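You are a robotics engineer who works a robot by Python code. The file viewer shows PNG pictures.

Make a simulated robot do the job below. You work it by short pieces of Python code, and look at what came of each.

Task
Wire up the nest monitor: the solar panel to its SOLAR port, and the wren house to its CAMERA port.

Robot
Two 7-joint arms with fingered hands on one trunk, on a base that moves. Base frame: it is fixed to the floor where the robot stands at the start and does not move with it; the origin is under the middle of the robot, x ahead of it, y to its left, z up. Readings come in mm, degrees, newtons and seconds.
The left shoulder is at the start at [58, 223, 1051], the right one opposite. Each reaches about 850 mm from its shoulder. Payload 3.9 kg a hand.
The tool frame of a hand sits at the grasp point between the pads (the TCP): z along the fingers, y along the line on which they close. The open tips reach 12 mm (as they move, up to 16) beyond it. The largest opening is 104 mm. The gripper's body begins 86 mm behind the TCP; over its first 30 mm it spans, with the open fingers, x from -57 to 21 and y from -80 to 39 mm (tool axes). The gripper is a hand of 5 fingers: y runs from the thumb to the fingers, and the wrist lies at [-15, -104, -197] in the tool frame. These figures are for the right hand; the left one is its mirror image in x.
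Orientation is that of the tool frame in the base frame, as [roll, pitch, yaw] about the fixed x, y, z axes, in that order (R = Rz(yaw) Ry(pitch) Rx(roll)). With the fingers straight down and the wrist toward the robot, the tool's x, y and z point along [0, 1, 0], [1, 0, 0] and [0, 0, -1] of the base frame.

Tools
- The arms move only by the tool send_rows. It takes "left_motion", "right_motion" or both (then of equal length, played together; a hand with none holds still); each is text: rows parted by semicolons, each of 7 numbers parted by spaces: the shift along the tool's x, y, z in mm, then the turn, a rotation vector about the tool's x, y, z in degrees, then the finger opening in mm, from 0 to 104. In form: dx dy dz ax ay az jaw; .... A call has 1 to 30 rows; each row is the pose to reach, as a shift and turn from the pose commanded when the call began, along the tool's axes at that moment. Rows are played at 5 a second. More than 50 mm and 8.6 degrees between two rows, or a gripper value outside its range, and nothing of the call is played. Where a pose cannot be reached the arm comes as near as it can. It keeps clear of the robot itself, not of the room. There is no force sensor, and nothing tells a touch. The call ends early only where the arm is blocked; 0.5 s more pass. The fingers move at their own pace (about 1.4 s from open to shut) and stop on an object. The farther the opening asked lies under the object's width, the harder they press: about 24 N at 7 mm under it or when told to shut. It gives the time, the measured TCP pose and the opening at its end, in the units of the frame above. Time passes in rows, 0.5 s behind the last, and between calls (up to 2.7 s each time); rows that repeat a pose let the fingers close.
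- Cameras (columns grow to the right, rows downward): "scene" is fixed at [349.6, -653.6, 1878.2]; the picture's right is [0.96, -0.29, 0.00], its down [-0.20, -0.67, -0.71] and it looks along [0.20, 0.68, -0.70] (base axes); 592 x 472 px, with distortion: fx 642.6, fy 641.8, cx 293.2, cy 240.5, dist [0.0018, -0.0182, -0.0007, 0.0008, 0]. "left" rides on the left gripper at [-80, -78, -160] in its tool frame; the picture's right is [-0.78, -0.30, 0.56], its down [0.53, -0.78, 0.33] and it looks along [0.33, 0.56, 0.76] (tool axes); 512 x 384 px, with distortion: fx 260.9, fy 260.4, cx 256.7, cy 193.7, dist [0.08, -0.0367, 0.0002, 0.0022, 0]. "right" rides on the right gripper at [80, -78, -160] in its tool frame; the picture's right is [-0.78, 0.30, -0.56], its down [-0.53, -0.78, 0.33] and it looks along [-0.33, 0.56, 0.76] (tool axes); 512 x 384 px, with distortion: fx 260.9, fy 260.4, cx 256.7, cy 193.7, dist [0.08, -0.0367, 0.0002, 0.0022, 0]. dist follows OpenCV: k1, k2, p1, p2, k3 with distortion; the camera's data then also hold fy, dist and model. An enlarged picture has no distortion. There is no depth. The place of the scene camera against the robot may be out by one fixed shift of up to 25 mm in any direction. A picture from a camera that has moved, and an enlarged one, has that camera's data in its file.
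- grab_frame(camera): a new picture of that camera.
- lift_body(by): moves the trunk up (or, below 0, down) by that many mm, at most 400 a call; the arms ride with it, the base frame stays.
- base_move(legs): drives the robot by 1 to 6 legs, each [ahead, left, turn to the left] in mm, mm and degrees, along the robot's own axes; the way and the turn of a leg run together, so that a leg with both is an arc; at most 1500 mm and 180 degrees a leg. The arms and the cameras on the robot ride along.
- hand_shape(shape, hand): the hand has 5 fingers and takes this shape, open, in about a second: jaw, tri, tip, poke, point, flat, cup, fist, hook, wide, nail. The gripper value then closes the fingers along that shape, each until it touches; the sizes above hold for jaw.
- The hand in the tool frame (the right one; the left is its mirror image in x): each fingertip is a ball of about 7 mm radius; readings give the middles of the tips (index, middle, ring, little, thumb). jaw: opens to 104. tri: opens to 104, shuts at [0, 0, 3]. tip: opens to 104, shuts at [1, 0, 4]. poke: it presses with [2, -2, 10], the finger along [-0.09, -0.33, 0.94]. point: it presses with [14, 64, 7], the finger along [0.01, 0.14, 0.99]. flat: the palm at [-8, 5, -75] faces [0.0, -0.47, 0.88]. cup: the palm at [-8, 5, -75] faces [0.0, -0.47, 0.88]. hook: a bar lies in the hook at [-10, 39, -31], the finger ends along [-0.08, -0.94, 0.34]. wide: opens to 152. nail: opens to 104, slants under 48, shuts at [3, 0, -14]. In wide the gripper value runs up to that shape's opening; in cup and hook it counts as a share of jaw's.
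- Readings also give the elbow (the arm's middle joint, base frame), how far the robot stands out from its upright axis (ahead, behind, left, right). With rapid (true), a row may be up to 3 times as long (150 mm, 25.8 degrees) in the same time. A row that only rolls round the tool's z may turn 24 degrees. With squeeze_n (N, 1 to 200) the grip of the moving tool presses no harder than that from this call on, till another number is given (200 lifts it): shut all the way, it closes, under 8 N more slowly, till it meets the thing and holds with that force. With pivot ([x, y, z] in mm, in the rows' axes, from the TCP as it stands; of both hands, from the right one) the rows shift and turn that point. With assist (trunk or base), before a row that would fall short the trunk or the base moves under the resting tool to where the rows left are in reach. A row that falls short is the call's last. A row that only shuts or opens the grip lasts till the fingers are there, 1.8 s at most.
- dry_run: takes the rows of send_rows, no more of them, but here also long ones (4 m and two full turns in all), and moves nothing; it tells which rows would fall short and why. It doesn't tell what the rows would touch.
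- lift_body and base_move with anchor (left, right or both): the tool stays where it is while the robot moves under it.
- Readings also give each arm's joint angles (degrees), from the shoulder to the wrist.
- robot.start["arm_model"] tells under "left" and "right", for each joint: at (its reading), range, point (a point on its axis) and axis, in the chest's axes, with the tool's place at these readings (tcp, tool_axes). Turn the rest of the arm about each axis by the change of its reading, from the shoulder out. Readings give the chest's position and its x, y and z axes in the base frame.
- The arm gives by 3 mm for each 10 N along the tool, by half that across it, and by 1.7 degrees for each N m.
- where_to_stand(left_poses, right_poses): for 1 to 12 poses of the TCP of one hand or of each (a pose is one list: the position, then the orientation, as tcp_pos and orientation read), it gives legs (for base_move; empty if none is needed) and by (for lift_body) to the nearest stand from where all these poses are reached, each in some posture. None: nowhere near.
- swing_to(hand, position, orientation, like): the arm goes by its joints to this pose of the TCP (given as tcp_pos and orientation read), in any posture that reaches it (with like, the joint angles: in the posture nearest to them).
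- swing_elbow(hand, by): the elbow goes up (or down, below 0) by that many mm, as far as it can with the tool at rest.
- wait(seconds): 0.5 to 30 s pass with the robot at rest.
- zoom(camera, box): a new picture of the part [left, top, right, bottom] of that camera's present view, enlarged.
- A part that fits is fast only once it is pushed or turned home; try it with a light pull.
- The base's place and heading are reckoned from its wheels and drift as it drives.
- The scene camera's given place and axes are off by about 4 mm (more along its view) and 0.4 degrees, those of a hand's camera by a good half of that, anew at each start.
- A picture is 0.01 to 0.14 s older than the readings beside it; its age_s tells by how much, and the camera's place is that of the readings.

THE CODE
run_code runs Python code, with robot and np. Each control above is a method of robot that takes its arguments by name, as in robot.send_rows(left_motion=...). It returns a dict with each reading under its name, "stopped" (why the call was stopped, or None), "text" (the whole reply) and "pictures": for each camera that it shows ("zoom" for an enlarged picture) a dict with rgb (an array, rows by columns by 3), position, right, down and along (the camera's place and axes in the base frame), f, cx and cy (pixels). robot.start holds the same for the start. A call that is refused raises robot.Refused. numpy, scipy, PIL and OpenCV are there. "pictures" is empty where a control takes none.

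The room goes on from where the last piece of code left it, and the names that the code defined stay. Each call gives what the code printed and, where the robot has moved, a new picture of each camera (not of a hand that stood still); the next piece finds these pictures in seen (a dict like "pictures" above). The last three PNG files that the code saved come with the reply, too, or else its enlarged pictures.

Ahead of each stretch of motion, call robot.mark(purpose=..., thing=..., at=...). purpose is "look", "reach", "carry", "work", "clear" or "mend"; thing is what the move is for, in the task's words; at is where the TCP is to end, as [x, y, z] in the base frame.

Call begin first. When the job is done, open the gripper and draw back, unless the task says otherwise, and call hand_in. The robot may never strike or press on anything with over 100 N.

Request:
begin()

```text
The code runs in /workdir/runs/start0.
time_s: 0.0
left_tcp_pos: [525.5, 212.9, 1033.1]
left_orientation: [-179.9, 0.1, 90.0]
left_opening: 103.5
left_shape: jaw
left_fingertips: [[-5.4, 58.5, 2.7], [11.3, 58.9, 3.6], [28.2, 59.6, -0.5], [42.6, 57.1, -19.0], [-0.3, -58.9, 1.6]]
left_joint angles: [87.5, 37.4, -36.4, 108.0, 56.9, -115.3, 44.7]
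left_elbow: [322.7, 409.8, 1008.8]
right_tcp_pos: [449.7, -226.1, 1037.5]
right_orientation: [-179.9, 0.1, 90.0]
right_opening: 103.6
right_shape: jaw
right_fingertips: [[6.2, 57.9, 2.8], [-11.2, 58.6, 4.3], [-28.2, 58.8, 0.2], [-42.7, 57.1, -18.6], [0.0, -59.2, 1.6]]
right_joint angles: [95.9, 51.8, -45.1, 122.2, -105.5, 111.1, -122.2]
right_elbow: [274.9, -471.1, 1050.6]
trunk travel left (down, up): [-175.0, 216.0]
robot x, y, heading: [-1.3, 0.1, 0.2]
stands out: [601.0, 423.0, 492.0, 550.0]
chest position: [20.9, -1.1, 1057.4]
chest axes: [[0.9857, 0.0, -0.1685], [0.0, 1.0, 0.0002], [0.1685, -0.0002, 0.9857]]
at 0 s; pictures: scene, right, left
```

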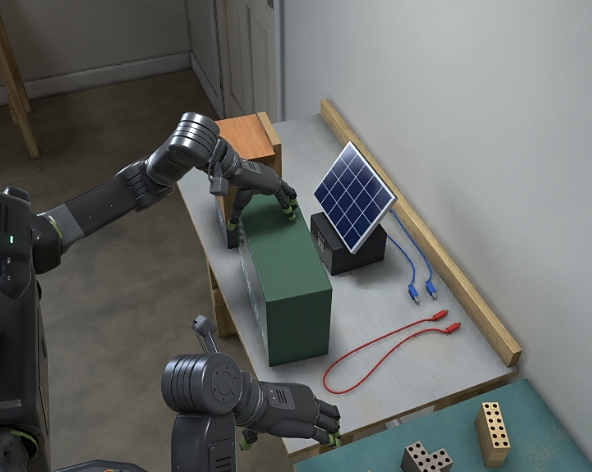

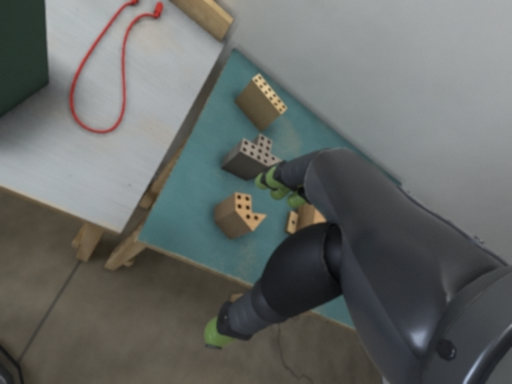

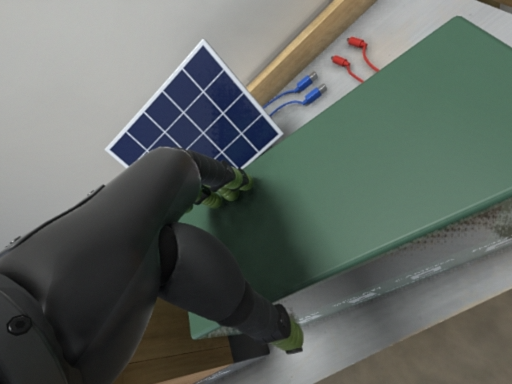

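```python
import numpy as np, cv2, json
from PIL import Image
print({k:v for k,v in robot.start.items() if k not in('pictures',)})
for c,p in robot.start['pictures'].items():
    print(c,{k:v for k,v in p.items() if k!='rgb'})
def Z(cam,box,name):
    r=robot.zoom(camera=cam,box=box)
    p=r['pictures']['zoom']
    Image.fromarray(p['rgb']).save(name)
    return p
z1=Z('scene',[170,90,410,282],'z1.png')
z2=Z('scene',[290,190,530,400],'z2.png')
z3=Z('scene',[190,160,370,380],'z3.png')
print({k:v for k,v in z1.items() if k!='rgb'}, z1['rgb'].shape)
```

```text
{'stopped': None, 'text': 'time_s: 0.0\nleft_tcp_pos: [525.5, 212.9, 1033.1]\nleft_orientation: [-179.9, 0.1, 90.0]\nleft_opening: 103.5\nleft_shape: jaw\nleft_fingertips: [[-5.4, 58.5, 2.7], [11.3, 58.9, 3.6], [28.2, 59.6, -0.5], [42.6, 57.1, -19.0], [-0.3, -58.9, 1.6]]\nleft_joint angles: [87.5, 37.4, -36.4, 108.0, 56.9, -115.3, 44.7]\nleft_elbow: [322.7, 409.8, 1008.8]\nright_tcp_pos: [449.7, -226.1, 1037.5]\nright_orientation: [-179.9, 0.1, 90.0]\nright_opening: 103.6\nright_shape: jaw\nright_fingertips: [[6.2, 57.9, 2.8], [-11.2, 58.6, 4.3], [-28.2, 58.8, 0.2], [-42.7, 57.1, -18.6], [0.0, -59.2, 1.6]]\nright_joint angles: [95.9, 51.8, -45.1, 122.2, -105.5, 111.1, -122.2]\nright_elbow: [274.9, -471.1, 1050.6]\ntrunk travel left (down, up): [-175.0, 216.0]\nrobot x, y, heading: [-1.3, 0.1, 0.2]\nstands out: [601.0, 423.0, 492.0, 550.0]\nchest position: [20.9, -1.1, 1057.4]\nchest axes: [[0.9857, 0.0, -0.1685], [0.0, 1.0, 0.0002], [0.1685, -0.0002, 0.9857]]', 'time_s': 0.0, 'left_tcp_pos': [525.5, 212.9, 1033.1], 'left_orientation': [-179.9, 0.1, 90.0], 'left_opening': 103.5, 'left_shape': 'jaw', 'left_fingertips': [[-5.4, 58.5, 2.7], [11.3, 58.9, 3.6], [28.2, 59.6, -0.5], [42.6, 57.1, -19.0], [-0.3, -58.9, 1.6]],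 'left_joint angles': [87.5, 37.4, -36.4, 108.0, 56.9, -115.3, 44.7], 'left_elbow': [322.7, 409.8, 1008.8], 'right_tcp_pos': [449.7, -226.1, 1037.5], 'right_orientation': [-179.9, 0.1, 90.0], 'right_opening': 103.6, 'right_shape': 'jaw', 'right_fingertips': [[6.2, 57.9, 2.8], [-11.2, 58.6, 4.3], [-28.2, 58.8, 0.2], [-42.7, 57.1, -18.6], [0.0, -59.2, 1.6]], 'right_joint angles': [95.9, 51.8, -45.1, 122.2, -105.5, 111.1, -122.2], 'right_elbow': [274.9, -471.1, 1050.6], 'trunk travel left (down, up)': [-175.0, 216.0], 'robot x, y, heading': [-1.3, 0.1, 0.2], 'stands out': [601.0, 423.0, 492.0, 550.0], 'chest position': [20.9, -1.1, 1057.4], 'chest axes': [[0.9857, 0.0, -0.1685], [0.0, 1.0, 0.0002], [0.1685, -0.0002, 0.9857]], 'arm_model': {'left': {'at': [87.48, 37.36, -36.41, 107.99, 56.93, -115.29, 44.71], 'range': [[-66.0, 170.0], [-23.0, 147.0], [-147.0, 147.0], [2.0, 144.0], [-164.0, 164.0], [-115.0, 115.0], [-172.0, 172.0]], 'point': [[37.8, 153.8, 0.3], [37.8, 223.3, 0.3], [115.9, 282.9, -3.0], [305.9, 412.6, 5.1], [335.9, 359.7, 83.0], [362.4, 228.9, 239.4], [402.5, 228.9, 201.8]], 'axis': [[0.0, -1.0, 0.0002], [0.042, 0.0002, 0.9991], [-0.7942, -0.6068, 0.0335], [0.463, -0.6398, -0.6134], [-0.1291, 0.636, -0.7608], [-0.4821, -0.7107, -0.5123], [-0.7283, 0.0002, 0.6852]], 'slides': [False, False, False, False, False, False, False], 'tcp': [498.8, 213.9, 62.7], 'tool_axes': [[0.0001, 1.0, -0.0002], [0.9856, -0.0001, 0.1693], [0.1693, -0.0002, -0.9856]]}, 'right': {'at': [95.88, 51.81, -45.1, 122.18, -105.53, 111.09, -122.21], 'range': [[-66.0, 170.0], [-23.0, 147.0], [-147.0, 147.0], [2.0, 144.0], [-164.0, 164.0], [-115.0, 115.0], [-172.0, 172.0]], 'point': [[37.8, -153.3, 0.4], [37.8, -222.8, 0.4], [98.2, -300.1, 6.8], [248.8, -471.6, 36.8], [272.0, -403.8, 104.9],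 [288.2, -241.5, 230.1], [328.2, -241.5, 192.4]], 'axis': [[0.0, -1.0, 0.0002], [0.1044, -0.0002, -0.9945], [0.6148, -0.786, 0.0647], [-0.6258, -0.4362, 0.6466], [0.0788, 0.7894, 0.6088], [-0.5801, 0.533, -0.6159], [0.728, 0.0001, -0.6855]], 'slides': [False, False, False, False, False, False, False], 'tcp': [424.4, -226.5, 53.3], 'tool_axes': [[-0.0001, 1.0, 0.0001], [0.9856, 0.0001, 0.1689], [0.1689, 0.0001, -0.9856]]}}}
scene {'position': array([ 349.6, -653.6, 1878.2]), 'right': array([ 0.9585, -0.2851,  0.    ]), 'down': array([-0.2001, -0.673 , -0.7121]), 'along': array([ 0.203 ,  0.6825, -0.7021]), 'f': 642.6, 'cx': 293.2, 'cy': 240.5, 'fy': 641.8, 'dist': array([ 0.0018, -0.0182, -0.0007,  0.0008,  0.    ]), 'model': 'radial', 'age_s': 0.022}
right {'position': array([ 372.5, -147.3, 1195.9]), 'right': array([ 0.2962, -0.7766,  0.556 ]), 'down': array([-0.7777, -0.5341, -0.3316]), 'along': array([ 0.5545, -0.3342, -0.7621]), 'f': 260.9, 'cx': 256.7, 'cy': 193.7, 'fy': 260.4, 'dist': array([ 0.08  , -0.0367,  0.0002,  0.0022,  0.    ]), 'model': 'radial', 'age_s': 0.016}
left {'position': array([ 445.6,  132.9, 1193.1]), 'right': array([-0.2969, -0.7758, -0.5568]), 'down': array([-0.778 ,  0.5346, -0.3299]), 'along': array([ 0.5536,  0.3352, -0.7623]), 'f': 260.9, 'cx': 256.7, 'cy': 193.7, 'fy': 260.4, 'dist': array([ 0.08  , -0.0367,  0.0002,  0.0022,  0.    ]), 'model': 'radial', 'age_s': 0.024}
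{'position': array([ 349.6, -653.6, 1878.2]), 'right': array([ 0.9585, -0.2851,  0.    ]), 'down': array([-0.2001, -0.673 , -0.7121]), 'along': array([ 0.203 ,  0.6825, -0.7021]), 'f': 1584.8, 'cx': 303.9, 'cy': 372.5, 'age_s': 0.022} (476, 592, 3)
at 0 s; pictures: z1.png, z2.png, z3.png
```

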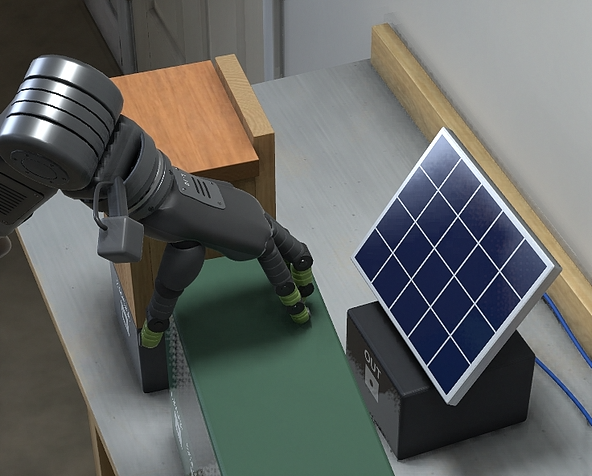

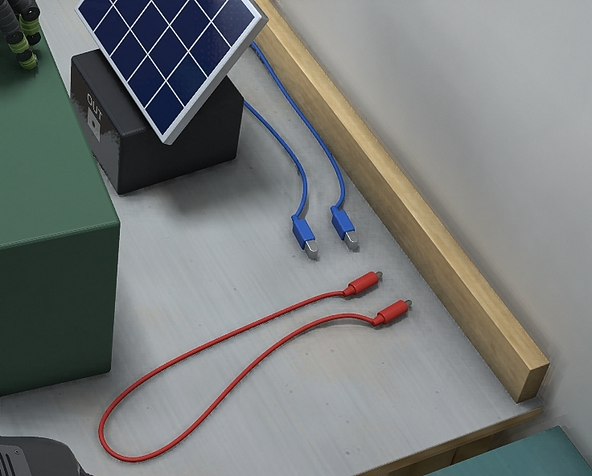

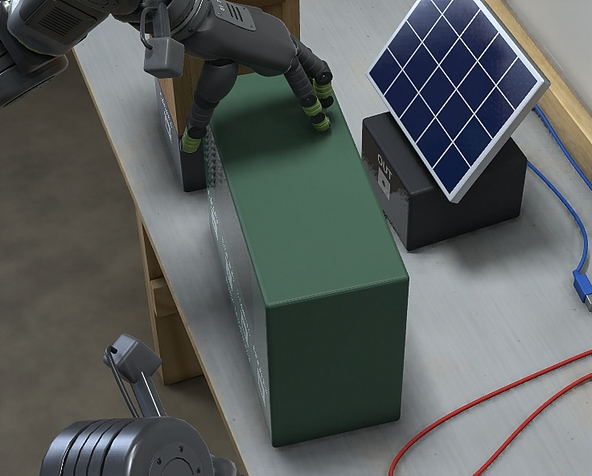

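```python
def Z(cam,box,name=None,scale=2):
    r=robot.zoom(camera=cam,box=box)
    p=r['pictures']['zoom']
    if name:
        im=Image.fromarray(p['rgb']); im=im.resize((int(im.width*scale),int(im.height*scale)),Image.LANCZOS); im.save(name)
    return p
za=Z('scene',[390,270,490,350],'z1.png')
zb=Z('scene',[290,200,390,280],'z2.png')
zc=Z('left',[250,170,512,384],'z3.png')
```

```text
at 0 s; pictures: z1.png, z2.png, z3.png
```

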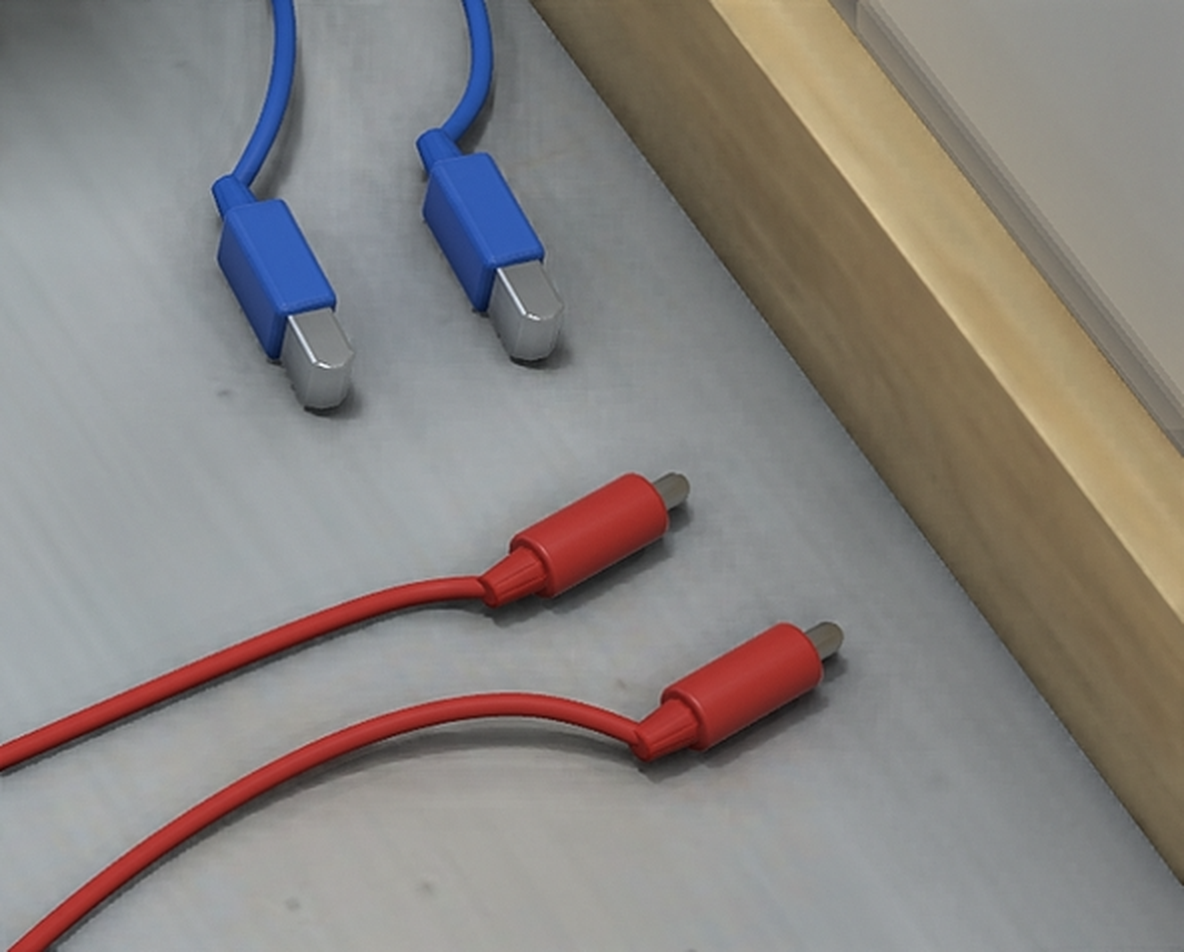

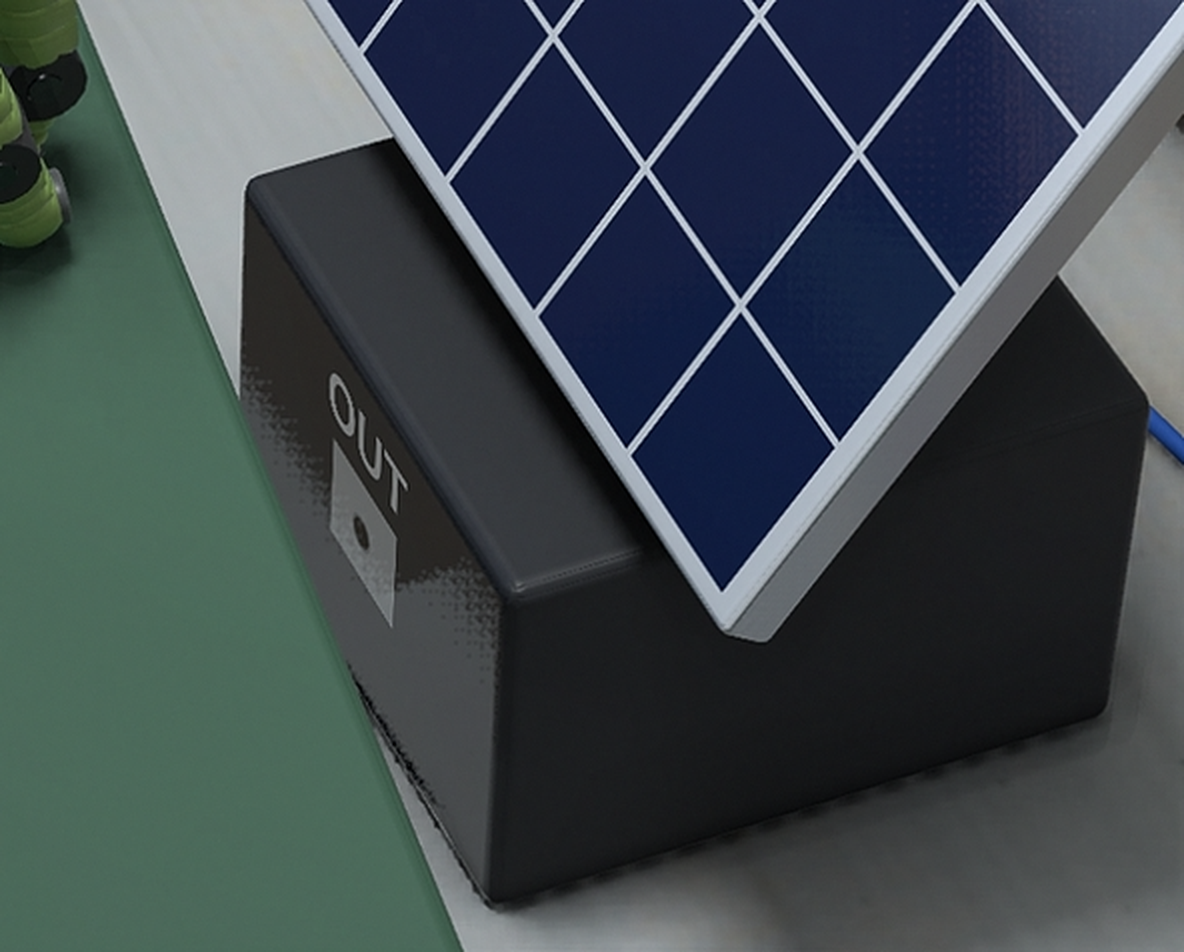

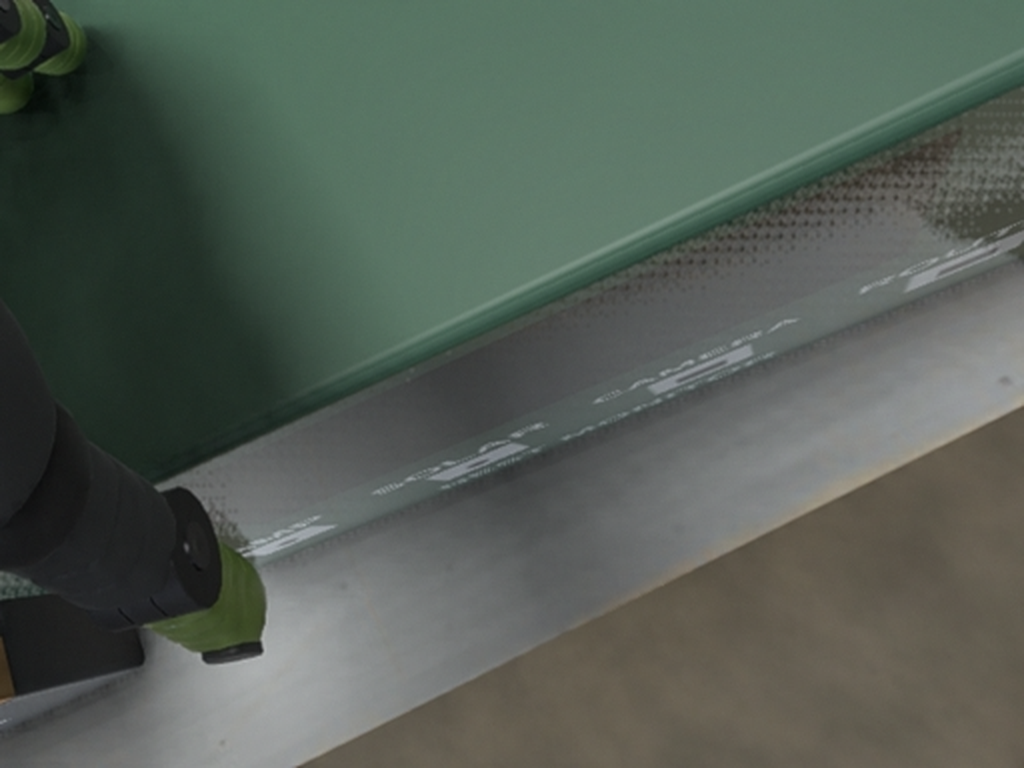

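```python
zl=Z('left',[280,25,400,115],'z1.png')
zr=Z('right',[100,0,200,75],'z2.png')
zd=Z('scene',[200,170,300,250],'z3.png')
for z in (za,zb,zc,zl,zr,zd): print({k:v for k,v in z.items() if k!='rgb'}, z['rgb'].shape)
```

```text
{'position': array([ 349.6, -653.6, 1878.2]), 'right': array([ 0.9585, -0.2851,  0.    ]), 'down': array([-0.2001, -0.673 , -0.7121]), 'along': array([ 0.203 ,  0.6825, -0.7021]), 'f': 3807.0, 'cx': -573.6, 'cy': -174.6, 'age_s': 0.022} (476, 592, 3)
{'position': array([ 349.6, -653.6, 1878.2]), 'right': array([ 0.9585, -0.2851,  0.    ]), 'down': array([-0.2001, -0.673 , -0.7121]), 'along': array([ 0.203 ,  0.6825, -0.7021]), 'f': 3803.8, 'cx': 18.9, 'cy': 240.9, 'age_s': 0.022} (476, 592, 3)
{'position': array([ 445.6,  132.9, 1193.1]), 'right': array([-0.2969, -0.7758, -0.5568]), 'down': array([-0.778 ,  0.5346, -0.3299]), 'along': array([ 0.5536,  0.3352, -0.7623]), 'f': 480.2, 'cx': 49.3, 'cy': 43.6, 'age_s': 0.024} (384, 512, 3)
{'position': array([ 445.6,  132.9, 1193.1]), 'right': array([-0.2969, -0.7758, -0.5568]), 'down': array([-0.778 ,  0.5346, -0.3299]), 'along': array([ 0.5536,  0.3352, -0.7623]), 'f': 1139.9, 'cx': -97.5, 'cy': 719.5, 'age_s': 0.024} (384, 512, 3)
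{'position': array([ 372.5, -147.3, 1195.9]), 'right': array([ 0.2962, -0.7766,  0.556 ]), 'down': array([-0.7777, -0.5341, -0.3316]), 'along': array([ 0.5545, -0.3342, -0.7621]), 'f': 1372.6, 'cx': 802.4, 'cy': 990.5, 'age_s': 0.016} (384, 512, 3)
{'position': array([ 349.6, -653.6, 1878.2]), 'right': array([ 0.9585, -0.2851,  0.    ]), 'down': array([-0.2001, -0.673 , -0.7121]), 'along': array([ 0.203 ,  0.6825, -0.7021]), 'f': 3800.7, 'cx': 551.5, 'cy': 418.6, 'age_s': 0.022} (476, 592, 3)
at 0 s; pictures: z1.png, z2.png, z3.png
```

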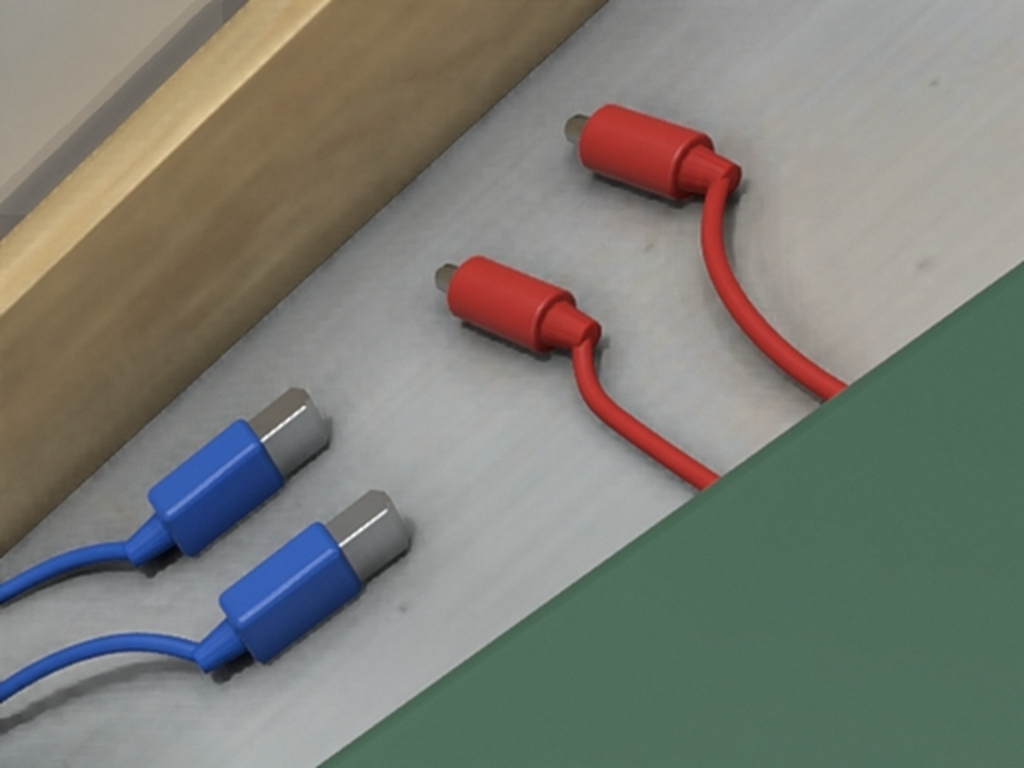

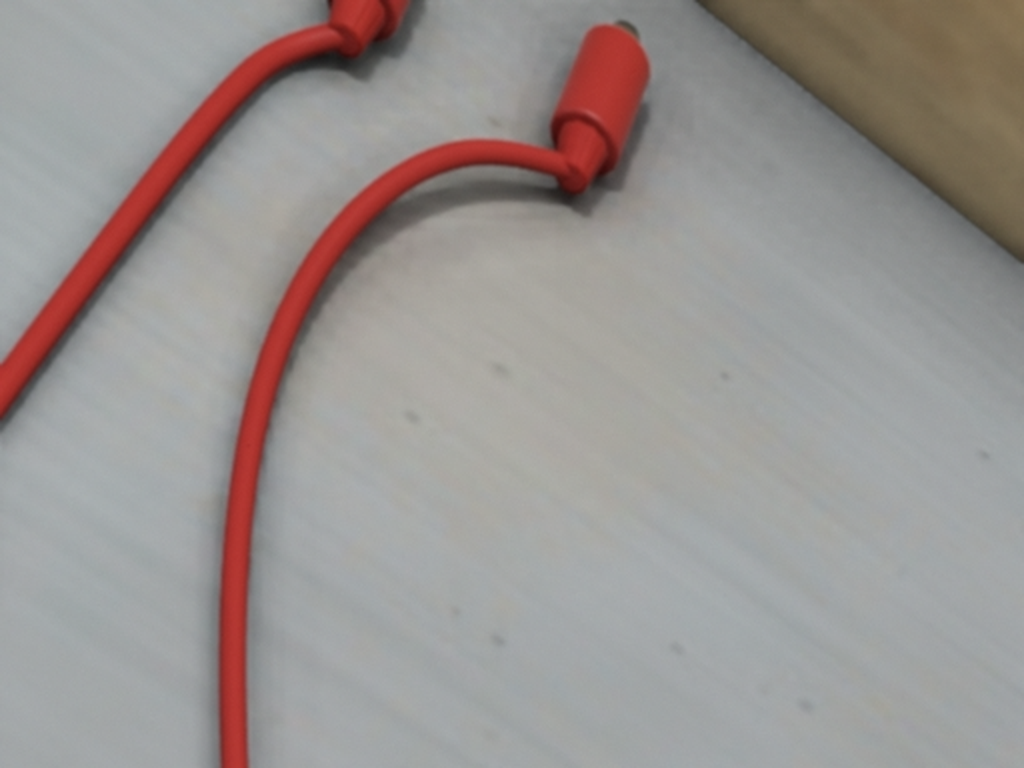

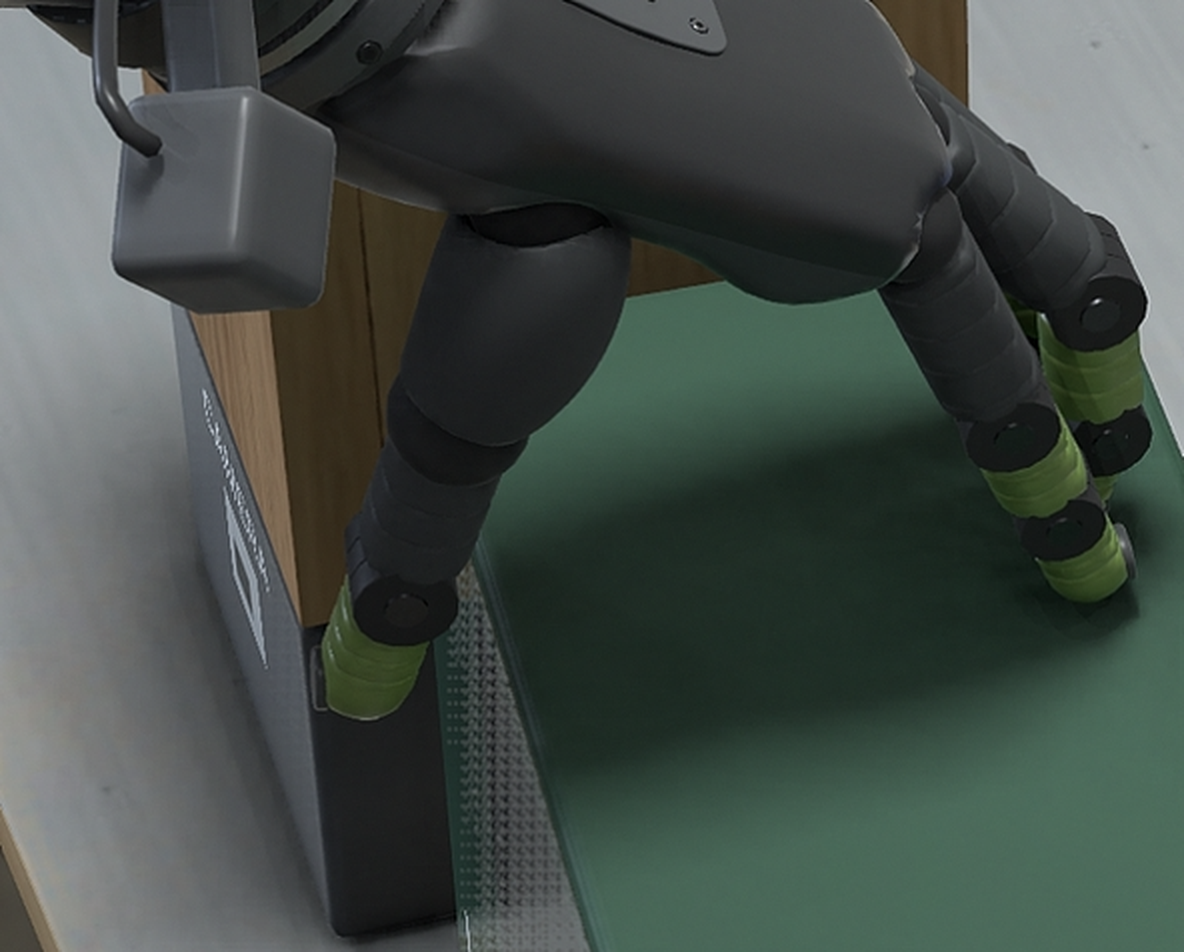

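```python
from scipy.spatial.transform import Rotation as Rot
from scipy.optimize import least_squares
np.set_printoptions(precision=1,suppress=True,linewidth=160)
def ray(p,u,v,s=1):
    # u,v in picture scaled by s
    u=(u+0.5)/s-0.5; v=(v+0.5)/s-0.5
    f=p['f']; fy=p.get('fy',f)
    if 'dist' in p and p['dist'] is not None:
        K=np.array([[f,0,p['cx']],[0,fy,p['cy']],[0,0,1]])
        x,y=cv2.undistortPoints(np.array([[[u,v]]],float),K,np.array(p['dist'],float))[0,0]
    else:
        x=(u-p['cx'])/f; y=(v-p['cy'])/fy
    d=x*np.array(p['right'])+y*np.array(p['down'])+np.array(p['along'])
    return np.array(p['position'],float), d/np.linalg.norm(d)
def tri(rays):
    A=np.zeros((3,3));b=np.zeros(3)
    for o,d in rays:
        M=np.eye(3)-np.outer(d,d);A+=M;b+=M@o
    X=np.linalg.solve(A,b)
    return X,[round(float(np.linalg.norm(np.cross(X-o,d))),1) for o,d in rays]
def hit(r,z=None,n=None,p0=None):
    o,d=r
    if z is not None: n=np.array([0,0,1.]);p0=np.array([0,0,z])
    return o+d*((p0-o)@n)/(d@n)
def proj(p,X,s=1):
    X=np.atleast_2d(X)-np.array(p['position'])
    c=np.stack([X@p['right'],X@p['down'],X@p['along']],1)
    f=p['f']; fy=p.get('fy',f)
    if 'dist' in p and p['dist'] is not None:
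        K=np.array([[f,0,p['cx']],[0,fy,p['cy']],[0,0,1]])
        uv=cv2.projectPoints(c,np.zeros(3),np.zeros(3),K,np.array(p['dist'],float))[0][:,0]
    else: uv=np.stack([c[:,0]/c[:,2]*f+p['cx'],c[:,1]/c[:,2]*fy+p['cy']],1)
    return (uv+0.5)*s-0.5
S0=robot.start['pictures']
print('R2 boot',tri([ray(zl,732,177,2),ray(zr,572,180,2)]),tri([ray(za,643,742,2),ray(zl,732,177,2),ray(zr,572,180,2)]))
print('R1 boot',tri([ray(zl,592,332,2),ray(zr,347,42,2)]),tri([ray(za,489,590,2),ray(zl,592,332,2),ray(zr,347,42,2)]))
print('spot',tri([ray(zl,925,263,2),ray(zr,411,416,2)]),tri([ray(za,293,905,2),ray(zl,925,263,2),ray(zr,411,416,2)]))
print('spot',tri([ray(zl,649,247,2),ray(zr,495,121,2)]),tri([ray(za,623,685,2),ray(zl,649,247,2),ray(zr,495,121,2)]))
print('spot',tri([ray(zl,934,82,2),ray(zr,724,376,2)]))
print('spot',tri([ray(zl,404,608,2),ray(za,224,393,2)]))
```

```text
R2 boot (array([844. ,   5.6, 822.3]), [0.7, 0.7]) (array([856.8,  10.8, 822.3]), [19.2, 11.8, 7.8])
R1 boot (array([833.5,  43. , 822.5]), [0.6, 0.6]) (array([846.6,  48.8, 821.8]), [18.8, 11.7, 7.5])
spot (array([785.8,  -3.5, 818.5]), [7.4, 7.4]) (array([790.1,   0.6, 822.7]), [14.1, 5.0, 13.7])
spot (array([850.1,  22.9, 816.1]), [1.0, 1.0]) (array([863.3,  28.1, 815.3]), [18.3, 11.7, 7.0])
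spot (array([835.9, -31.8, 816.5]), [0.7, 0.7])
spot (array([823.1, 108.4, 821. ]), [15.1, 15.1])
at 0 s; pictures: none, as the robot has not moved
```

```python
pts=[(za,(643,742),(844,5.6,822.3)),(za,(489,590),(833.5,43,822.5)),(za,(623,685),(850.1,22.9,816.1)),
     (zd,(372,676),(466.6,212.6,1031.5)),(zd,(1087,562),(584,207.5,1030.4))]
def res(s):
    out=[]
    for p,uv,X in pts:
        o,d=ray(p,*uv,2); out+=list(np.cross(np.array(X)-o-s,d))
    return np.array(out+list(s*0.05))
r=least_squares(res,np.zeros(3)); SH=r.x; print(SH,r.fun)
def sray(p,u,v,s=1):
    o,d=ray(p,u,v,s); return o+SH,d
sc=S0['scene']
T=816
for n,uv in dict(tbl_fr=(288,453),tbl_br=(521,368),tbl_bl=(320,113),tbl_f2=(180,186),rail_r=(512,367),mon_fr=(270,366),mon_br=(328,353),sol_fr=(332.7,276),sol_br=(383,260),wren_fr=(228,249)).items():
    print(n,hit(sray(sc,*uv),T))
L0=S0['left']
print('mon top br',tri([sray(sc,332,287),ray(L0,459,16)]))
print('panel top r',tri([sray(sc,397,198),ray(L0,203,39)]))
print('panel bot r',tri([sray(sc,351.5,253),ray(L0,283,134)]))
print('panel top l',tri([sray(sc,351,142),ray(L0,106,150)]))
print('mon top fl',tri([sray(zd,462,520,2),ray(L0,192,340)]))
```

```text
[-23.1 -13.3 -12.9] [ 0.6 -0.7 -0.1  0.6 -0.2  0.1 -0.3 -0.  -0.2 -0.3  0.3  0.3 -0.6  0.3  0.1 -1.2 -0.7 -0.6]
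tbl_fr [ 470.7 -150.3  816. ]
tbl_br [ 952. -110.  816.]
tbl_bl [855.5 838.1 816. ]
tbl_f2 [410.1 624.8 816. ]
rail_r [ 936.5 -103.   816. ]
mon_fr [487.7  32.9 816. ]
mon_br [605.4  29.8 816. ]
sol_fr [681.5 221.4 816. ]
sol_br [806.2 235.2 816. ]
wren_fr [478.5 369.1 816. ]
mon top br (array([ 602. ,   25.3, 1017.5]), [1.7, 1.7])
panel top r (array([ 793.9,  191.4, 1041.8]), [1.5, 1.5])
panel bot r (array([704.2, 183. , 919.5]), [0.2, 0.2])
panel top l (array([ 772. ,  394.6, 1040.6]), [2.6, 2.6])
mon top fl (array([569.2, 665.5, 656.1]), [10.2, 10.2])
at 0 s; pictures: none, as the robot has not moved
```

```python
ze=Z('scene',[225,265,355,375],'z1.png')
zf=Z('scene',[195,100,315,200],'z2.png')
zg=Z('left',[150,260,330,384],'z3.png')
```

```text
at 0 s; pictures: z1.png, z2.png, z3.png
```

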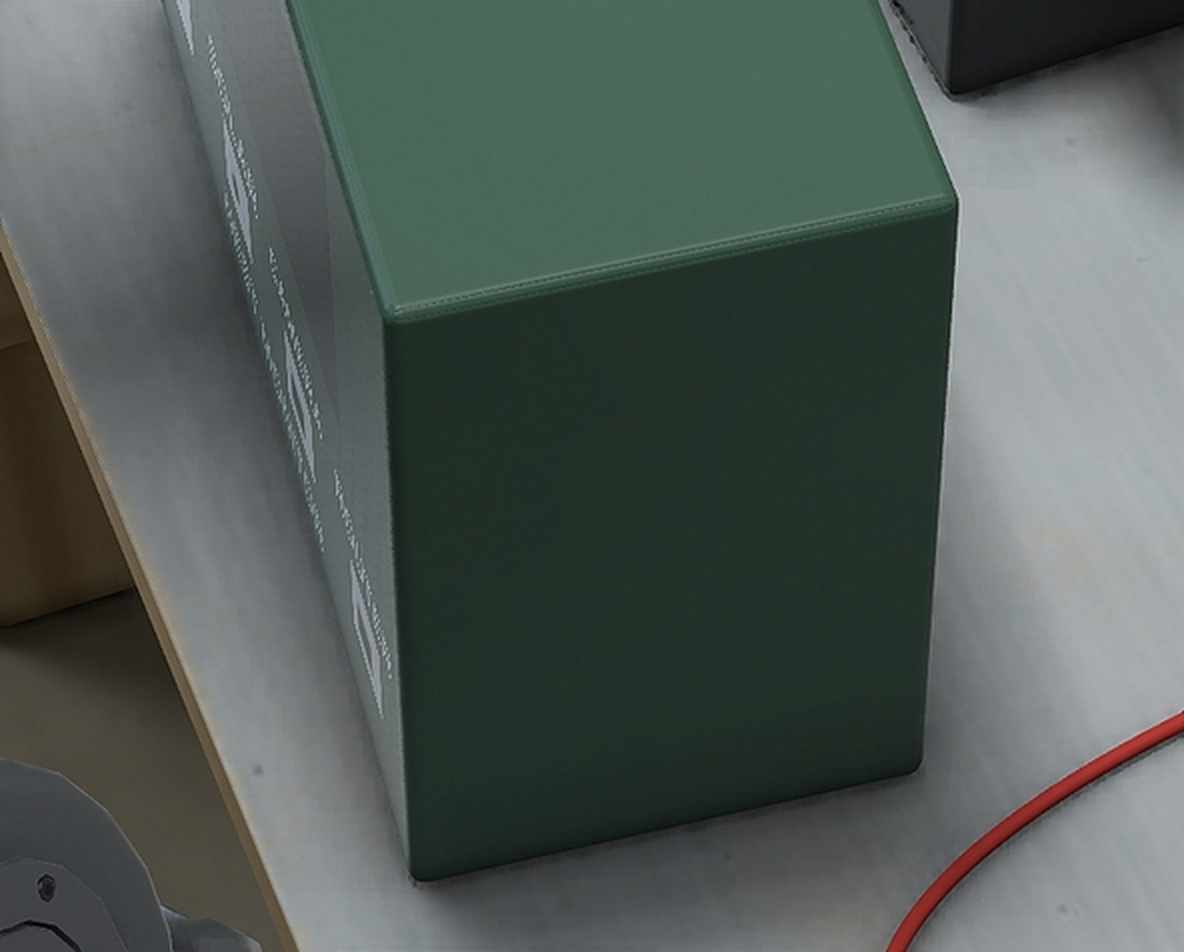

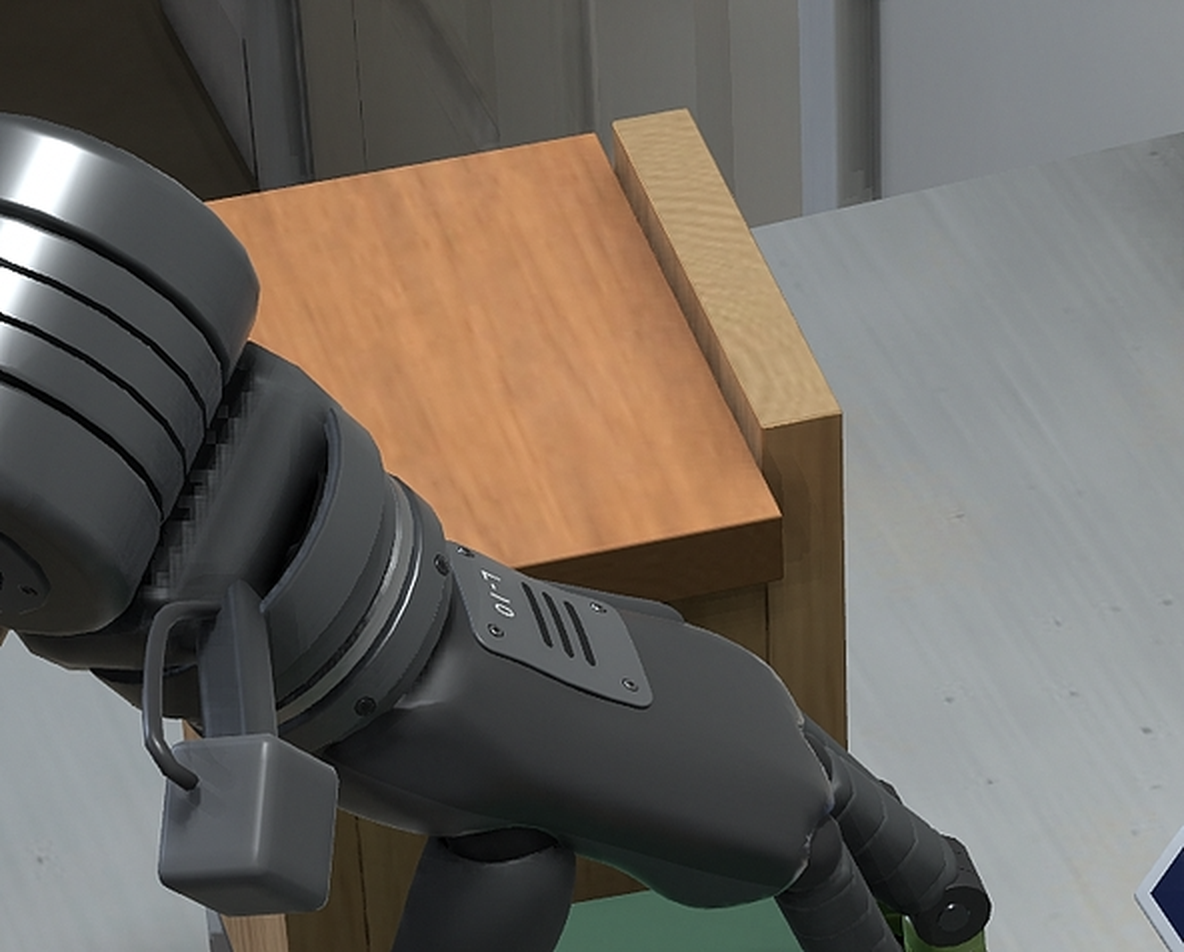

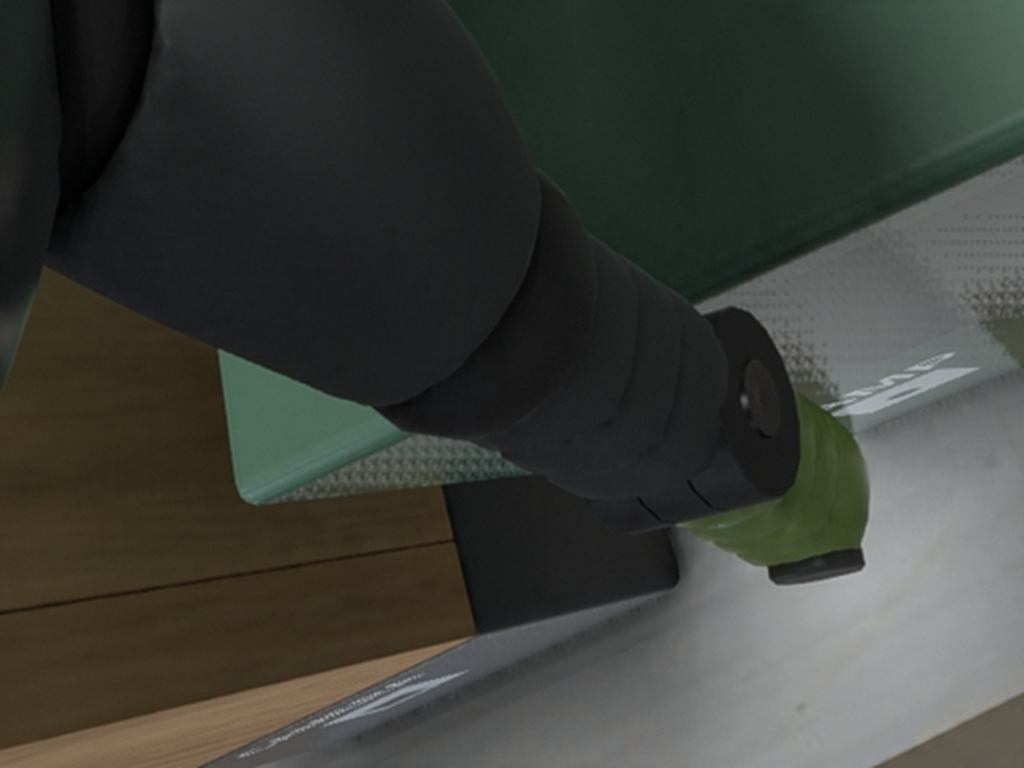

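```python
zh=Z('left',[330,250,430,325],'z1.png')
zi=Z('left',[412,200,512,275],'z2.png')
zj=Z('left',[90,0,512,316],'z3.png')
```

```text
at 0 s; pictures: z1.png, z2.png, z3.png
```

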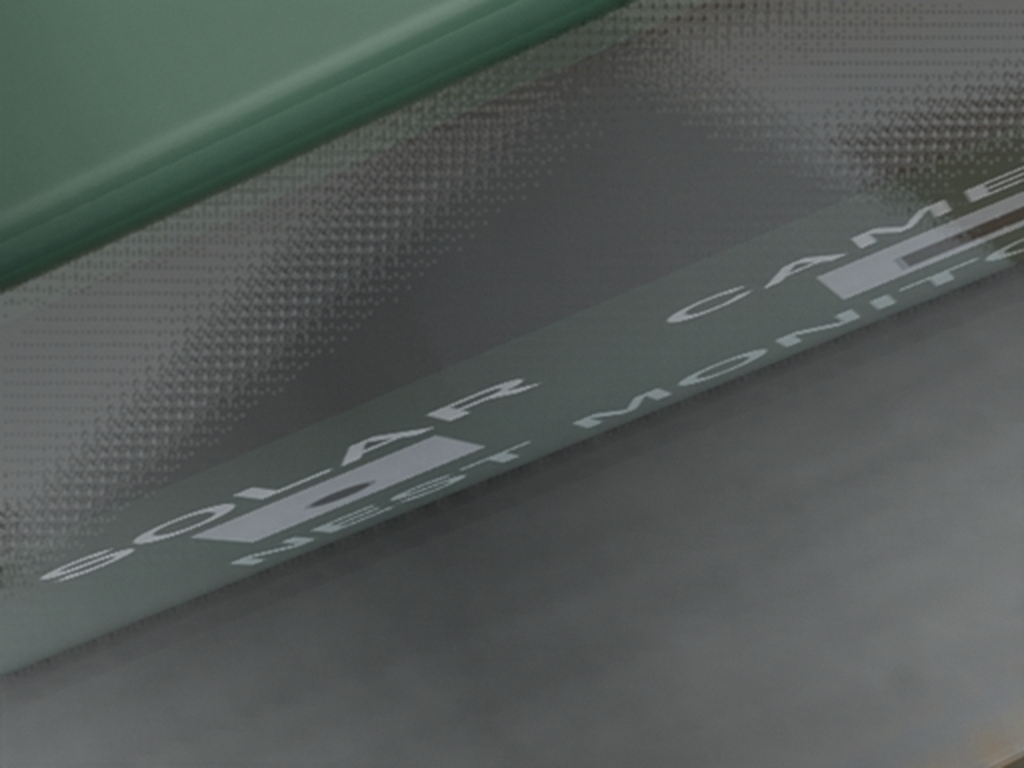

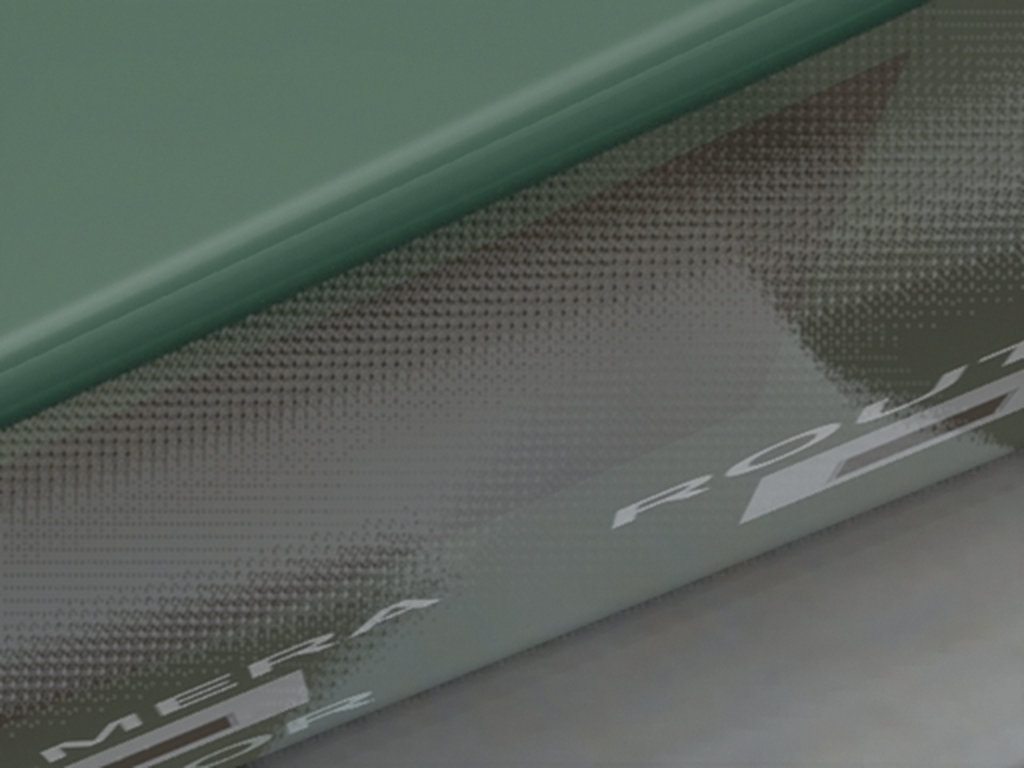

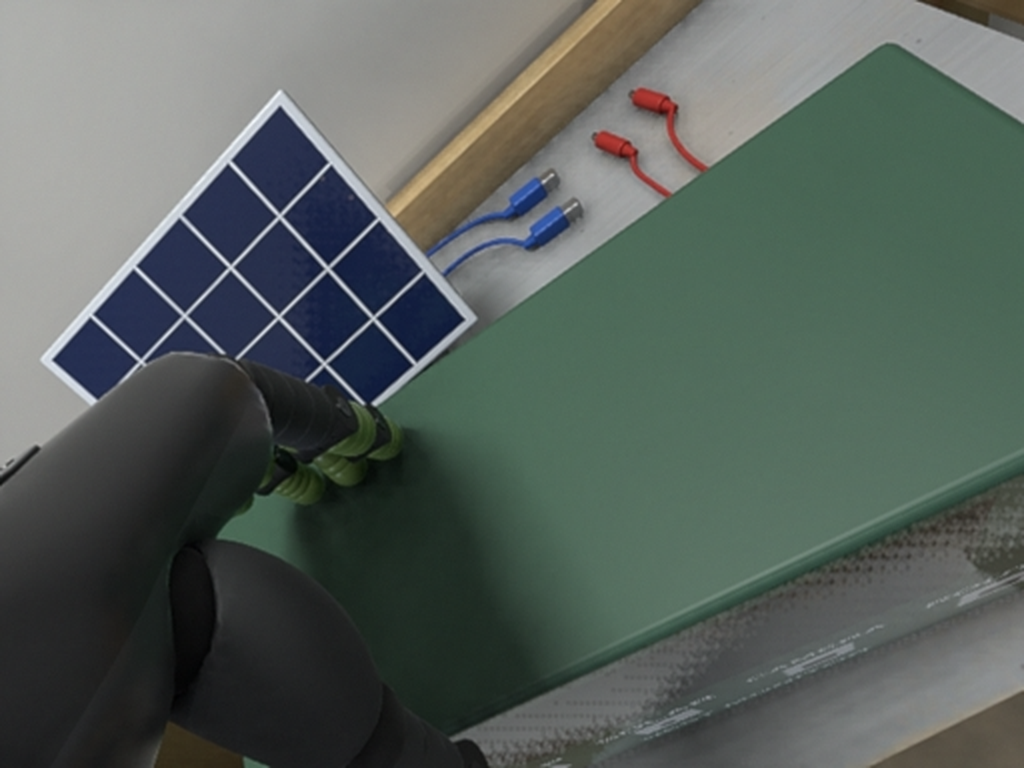

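```python
T=816
mfr=hit(sray(ze,412,882,2),T); mbr=hit(sray(ze,922,770,2),T)
print('mon bottom',mfr,mbr)
print('mon top br',tri([sray(ze,956,198,2),ray(zj,890,42,2)]))
for h in (1016,):
    print('top fr',hit(sray(ze,386,315,2),h),'top br',hit(sray(ze,957,198,2),h),'top fl (L)',hit(ray(zg,243,502,2),h),'top back pts',hit(sray(zb,75,0,2),h),hit(sray(zb,465,950,2),h), hit(ray(zj,480,336,2),h),hit(ray(zj,880,46,2),h))
    print('top left edge',hit(sray(zd,625,298,2),h),hit(sray(zd,720,282,2),h),hit(ray(zg,219,350,2),h))
print('bottom front L',[hit(ray(zh,0,672,2),T),hit(ray(zh,1020,262,2),T),hit(ray(zi,1010,452,2),T),hit(ray(zg,1020,372,2),T)])
print('SOLAR',tri([sray(ze,237,190,2),ray(zh,342,496,2)]))
print('CAMERA l',tri([sray(ze,291,374,2),ray(zh,895,260,2)]))
print('wren corner',tri([sray(zd,333,936,2),ray(zg,677,585,2)]),tri([sray(zd,303,627,2),ray(zg,475,636,2)]))
print('wren port',tri([sray(zd,246,579,2),ray(zg,398,698,2)]))
print('solar base',hit(sray(zb,493,908,2),T),hit(sray(zb,1108,712,2),T),hit(sray(zb,350,672,2),T))
print('table edge',hit(sray(ze,0,220,2),T),hit(sray(ze,297,950,2),T),hit(ray(zc,300,765,2),T),hit(ray(zc,1020,393,2),T))
# plugs
for n,a,b in [('R1 tip',(686,486),(440,276)),('R2 tip',(840,632),(569,126)),('B1 boot',(228,186),(200,660)),('B2 boot',(431,139),(133,553)),
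              ('B1 body front top near',(280,315),(322,527)),('B2 body front top near',(492,267),(244,424)),('B1 body rear top near',(226,210),(223,601)),('B2 body rear top near',(437,161),(153,496)),('B1 tip top',(333,366),(384,495)),('B2 tip top',(545,319),(302,394))]:
    print(n,tri([sray(za,*a,2),ray(zl,*b,2)]))
```

```text
mon bottom [485.5  31.4 816. ] [604.9  27.5 816. ]
mon top br (array([ 602.6,   24.7, 1016.8]), [0.7, 0.7])
top fr [ 484.9   29.  1016. ] top br [ 603.7   25.8 1016. ] top fl (L) [ 489.7  311.6 1016. ] top back pts [ 611.3  268.8 1016. ] [ 604.9   44.9 1016. ] [ 605.7  167.  1016. ] [ 603.4   26.3 1016. ]
top left edge [ 531.   308.4 1016. ] [ 547.7  307.9 1016. ] [ 511.5  311.9 1016. ]
bottom front L [array([487.4, 264.4, 816. ]), array([483.8, 132.3, 816. ]), array([481.8,  51.3, 816. ]), array([486.3, 262.9, 816. ])]
SOLAR (array([487.2, 203.9, 860.9]), [2.4, 2.4])
CAMERA l (array([485.5, 141.9, 864.7]), [2.0, 2.0])
wren corner (array([475.8, 367.9, 818.5]), [2.7, 2.7]) (array([475.6, 366.2, 902.1]), [3.0, 3.0])
wren port (array([472.9, 416.4, 871.3]), [3.1, 3.1])
solar base [678.8 221.  816. ] [807.6 235.2 816. ] [672.4 286.4 816. ]
table edge [437.9 250.1 816. ] [456.4  21.4 816. ] [426.2 319.5 816. ] [451.4  68.6 816. ]
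R1 tip (array([878. ,  56.5, 820.2]), [0.1, 0.1])
R2 tip (array([888.5,  18.9, 821. ]), [0.2, 0.2])
B1 boot (array([828.1, 142.1, 822.4]), [0.5, 0.5])
B2 boot (array([867.9, 141.4, 823.1]), [0.6, 0.6])
B1 body front top near (array([822.1, 105.9, 833. ]), [2.5, 2.5])
B2 body front top near (array([863.2, 105.9, 832.5]), [2.4, 2.4])
B1 body rear top near (array([822.1, 130.2, 834.3]), [2.2, 2.2])
B2 body rear top near (array([863.1, 130. , 834. ]), [1.6, 1.6])
B1 tip top (array([826. ,  93.4, 828.6]), [0.0, 0.0])
B2 tip top (array([867.4,  93.5, 827.7]), [0.2, 0.2])
at 0 s; pictures: none, as the robot has not moved
```

```python
zr_jaw=Z('scene',[150,305,360,472])
robot.mark(purpose='reach',thing='plug of the red cable',at=[865,12,826])
r=robot.hand_shape(shape='tip',hand='right'); print(r['text'])
zr_tip=Z('scene',[180,310,360,472],'z1.png')
zr_tip2=Z('right',[170,110,450,370],'z2.png')
```

```text
time_s: 0.9
left_tcp_pos: [525.5, 213.0, 1033.0]
left_orientation: [-179.9, 0.1, 90.0]
left_opening: 103.5
left_shape: jaw
left_fingertips: [[-5.4, 58.5, 2.7], [11.3, 58.9, 3.6], [28.2, 59.6, -0.5], [42.6, 57.1, -19.0], [-0.3, -58.9, 1.6]]
left_joint angles: [87.5, 37.3, -36.4, 107.9, 56.9, -115.3, 44.7]
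left_elbow: [322.7, 409.8, 1008.8]
right_tcp_pos: [449.8, -226.1, 1037.4]
right_orientation: [-179.9, 0.1, 90.0]
right_opening: 103.0
right_shape: tip
right_fingertips: [[0.4, 58.2, 3.3], [-9.1, -4.0, -41.9], [-25.1, -5.2, -52.2], [-37.7, -7.7, -56.0], [0.0, -59.2, 1.6]]
right_joint angles: [95.9, 51.8, -45.1, 122.1, -105.5, 111.1, -122.2]
right_elbow: [274.9, -471.1, 1050.6]
trunk travel left (down, up): [-175.0, 216.0]
robot x, y, heading: [-1.3, 0.1, 0.2]
stands out: [601.0, 424.0, 492.0, 550.0]
chest position: [20.9, -1.1, 1057.4]
chest axes: [[0.9857, 0.0, -0.1685], [0.0, 1.0, 0.0002], [0.1685, -0.0002, 0.9857]]
at 1 s; pictures: scene, z1.png, z2.png
```

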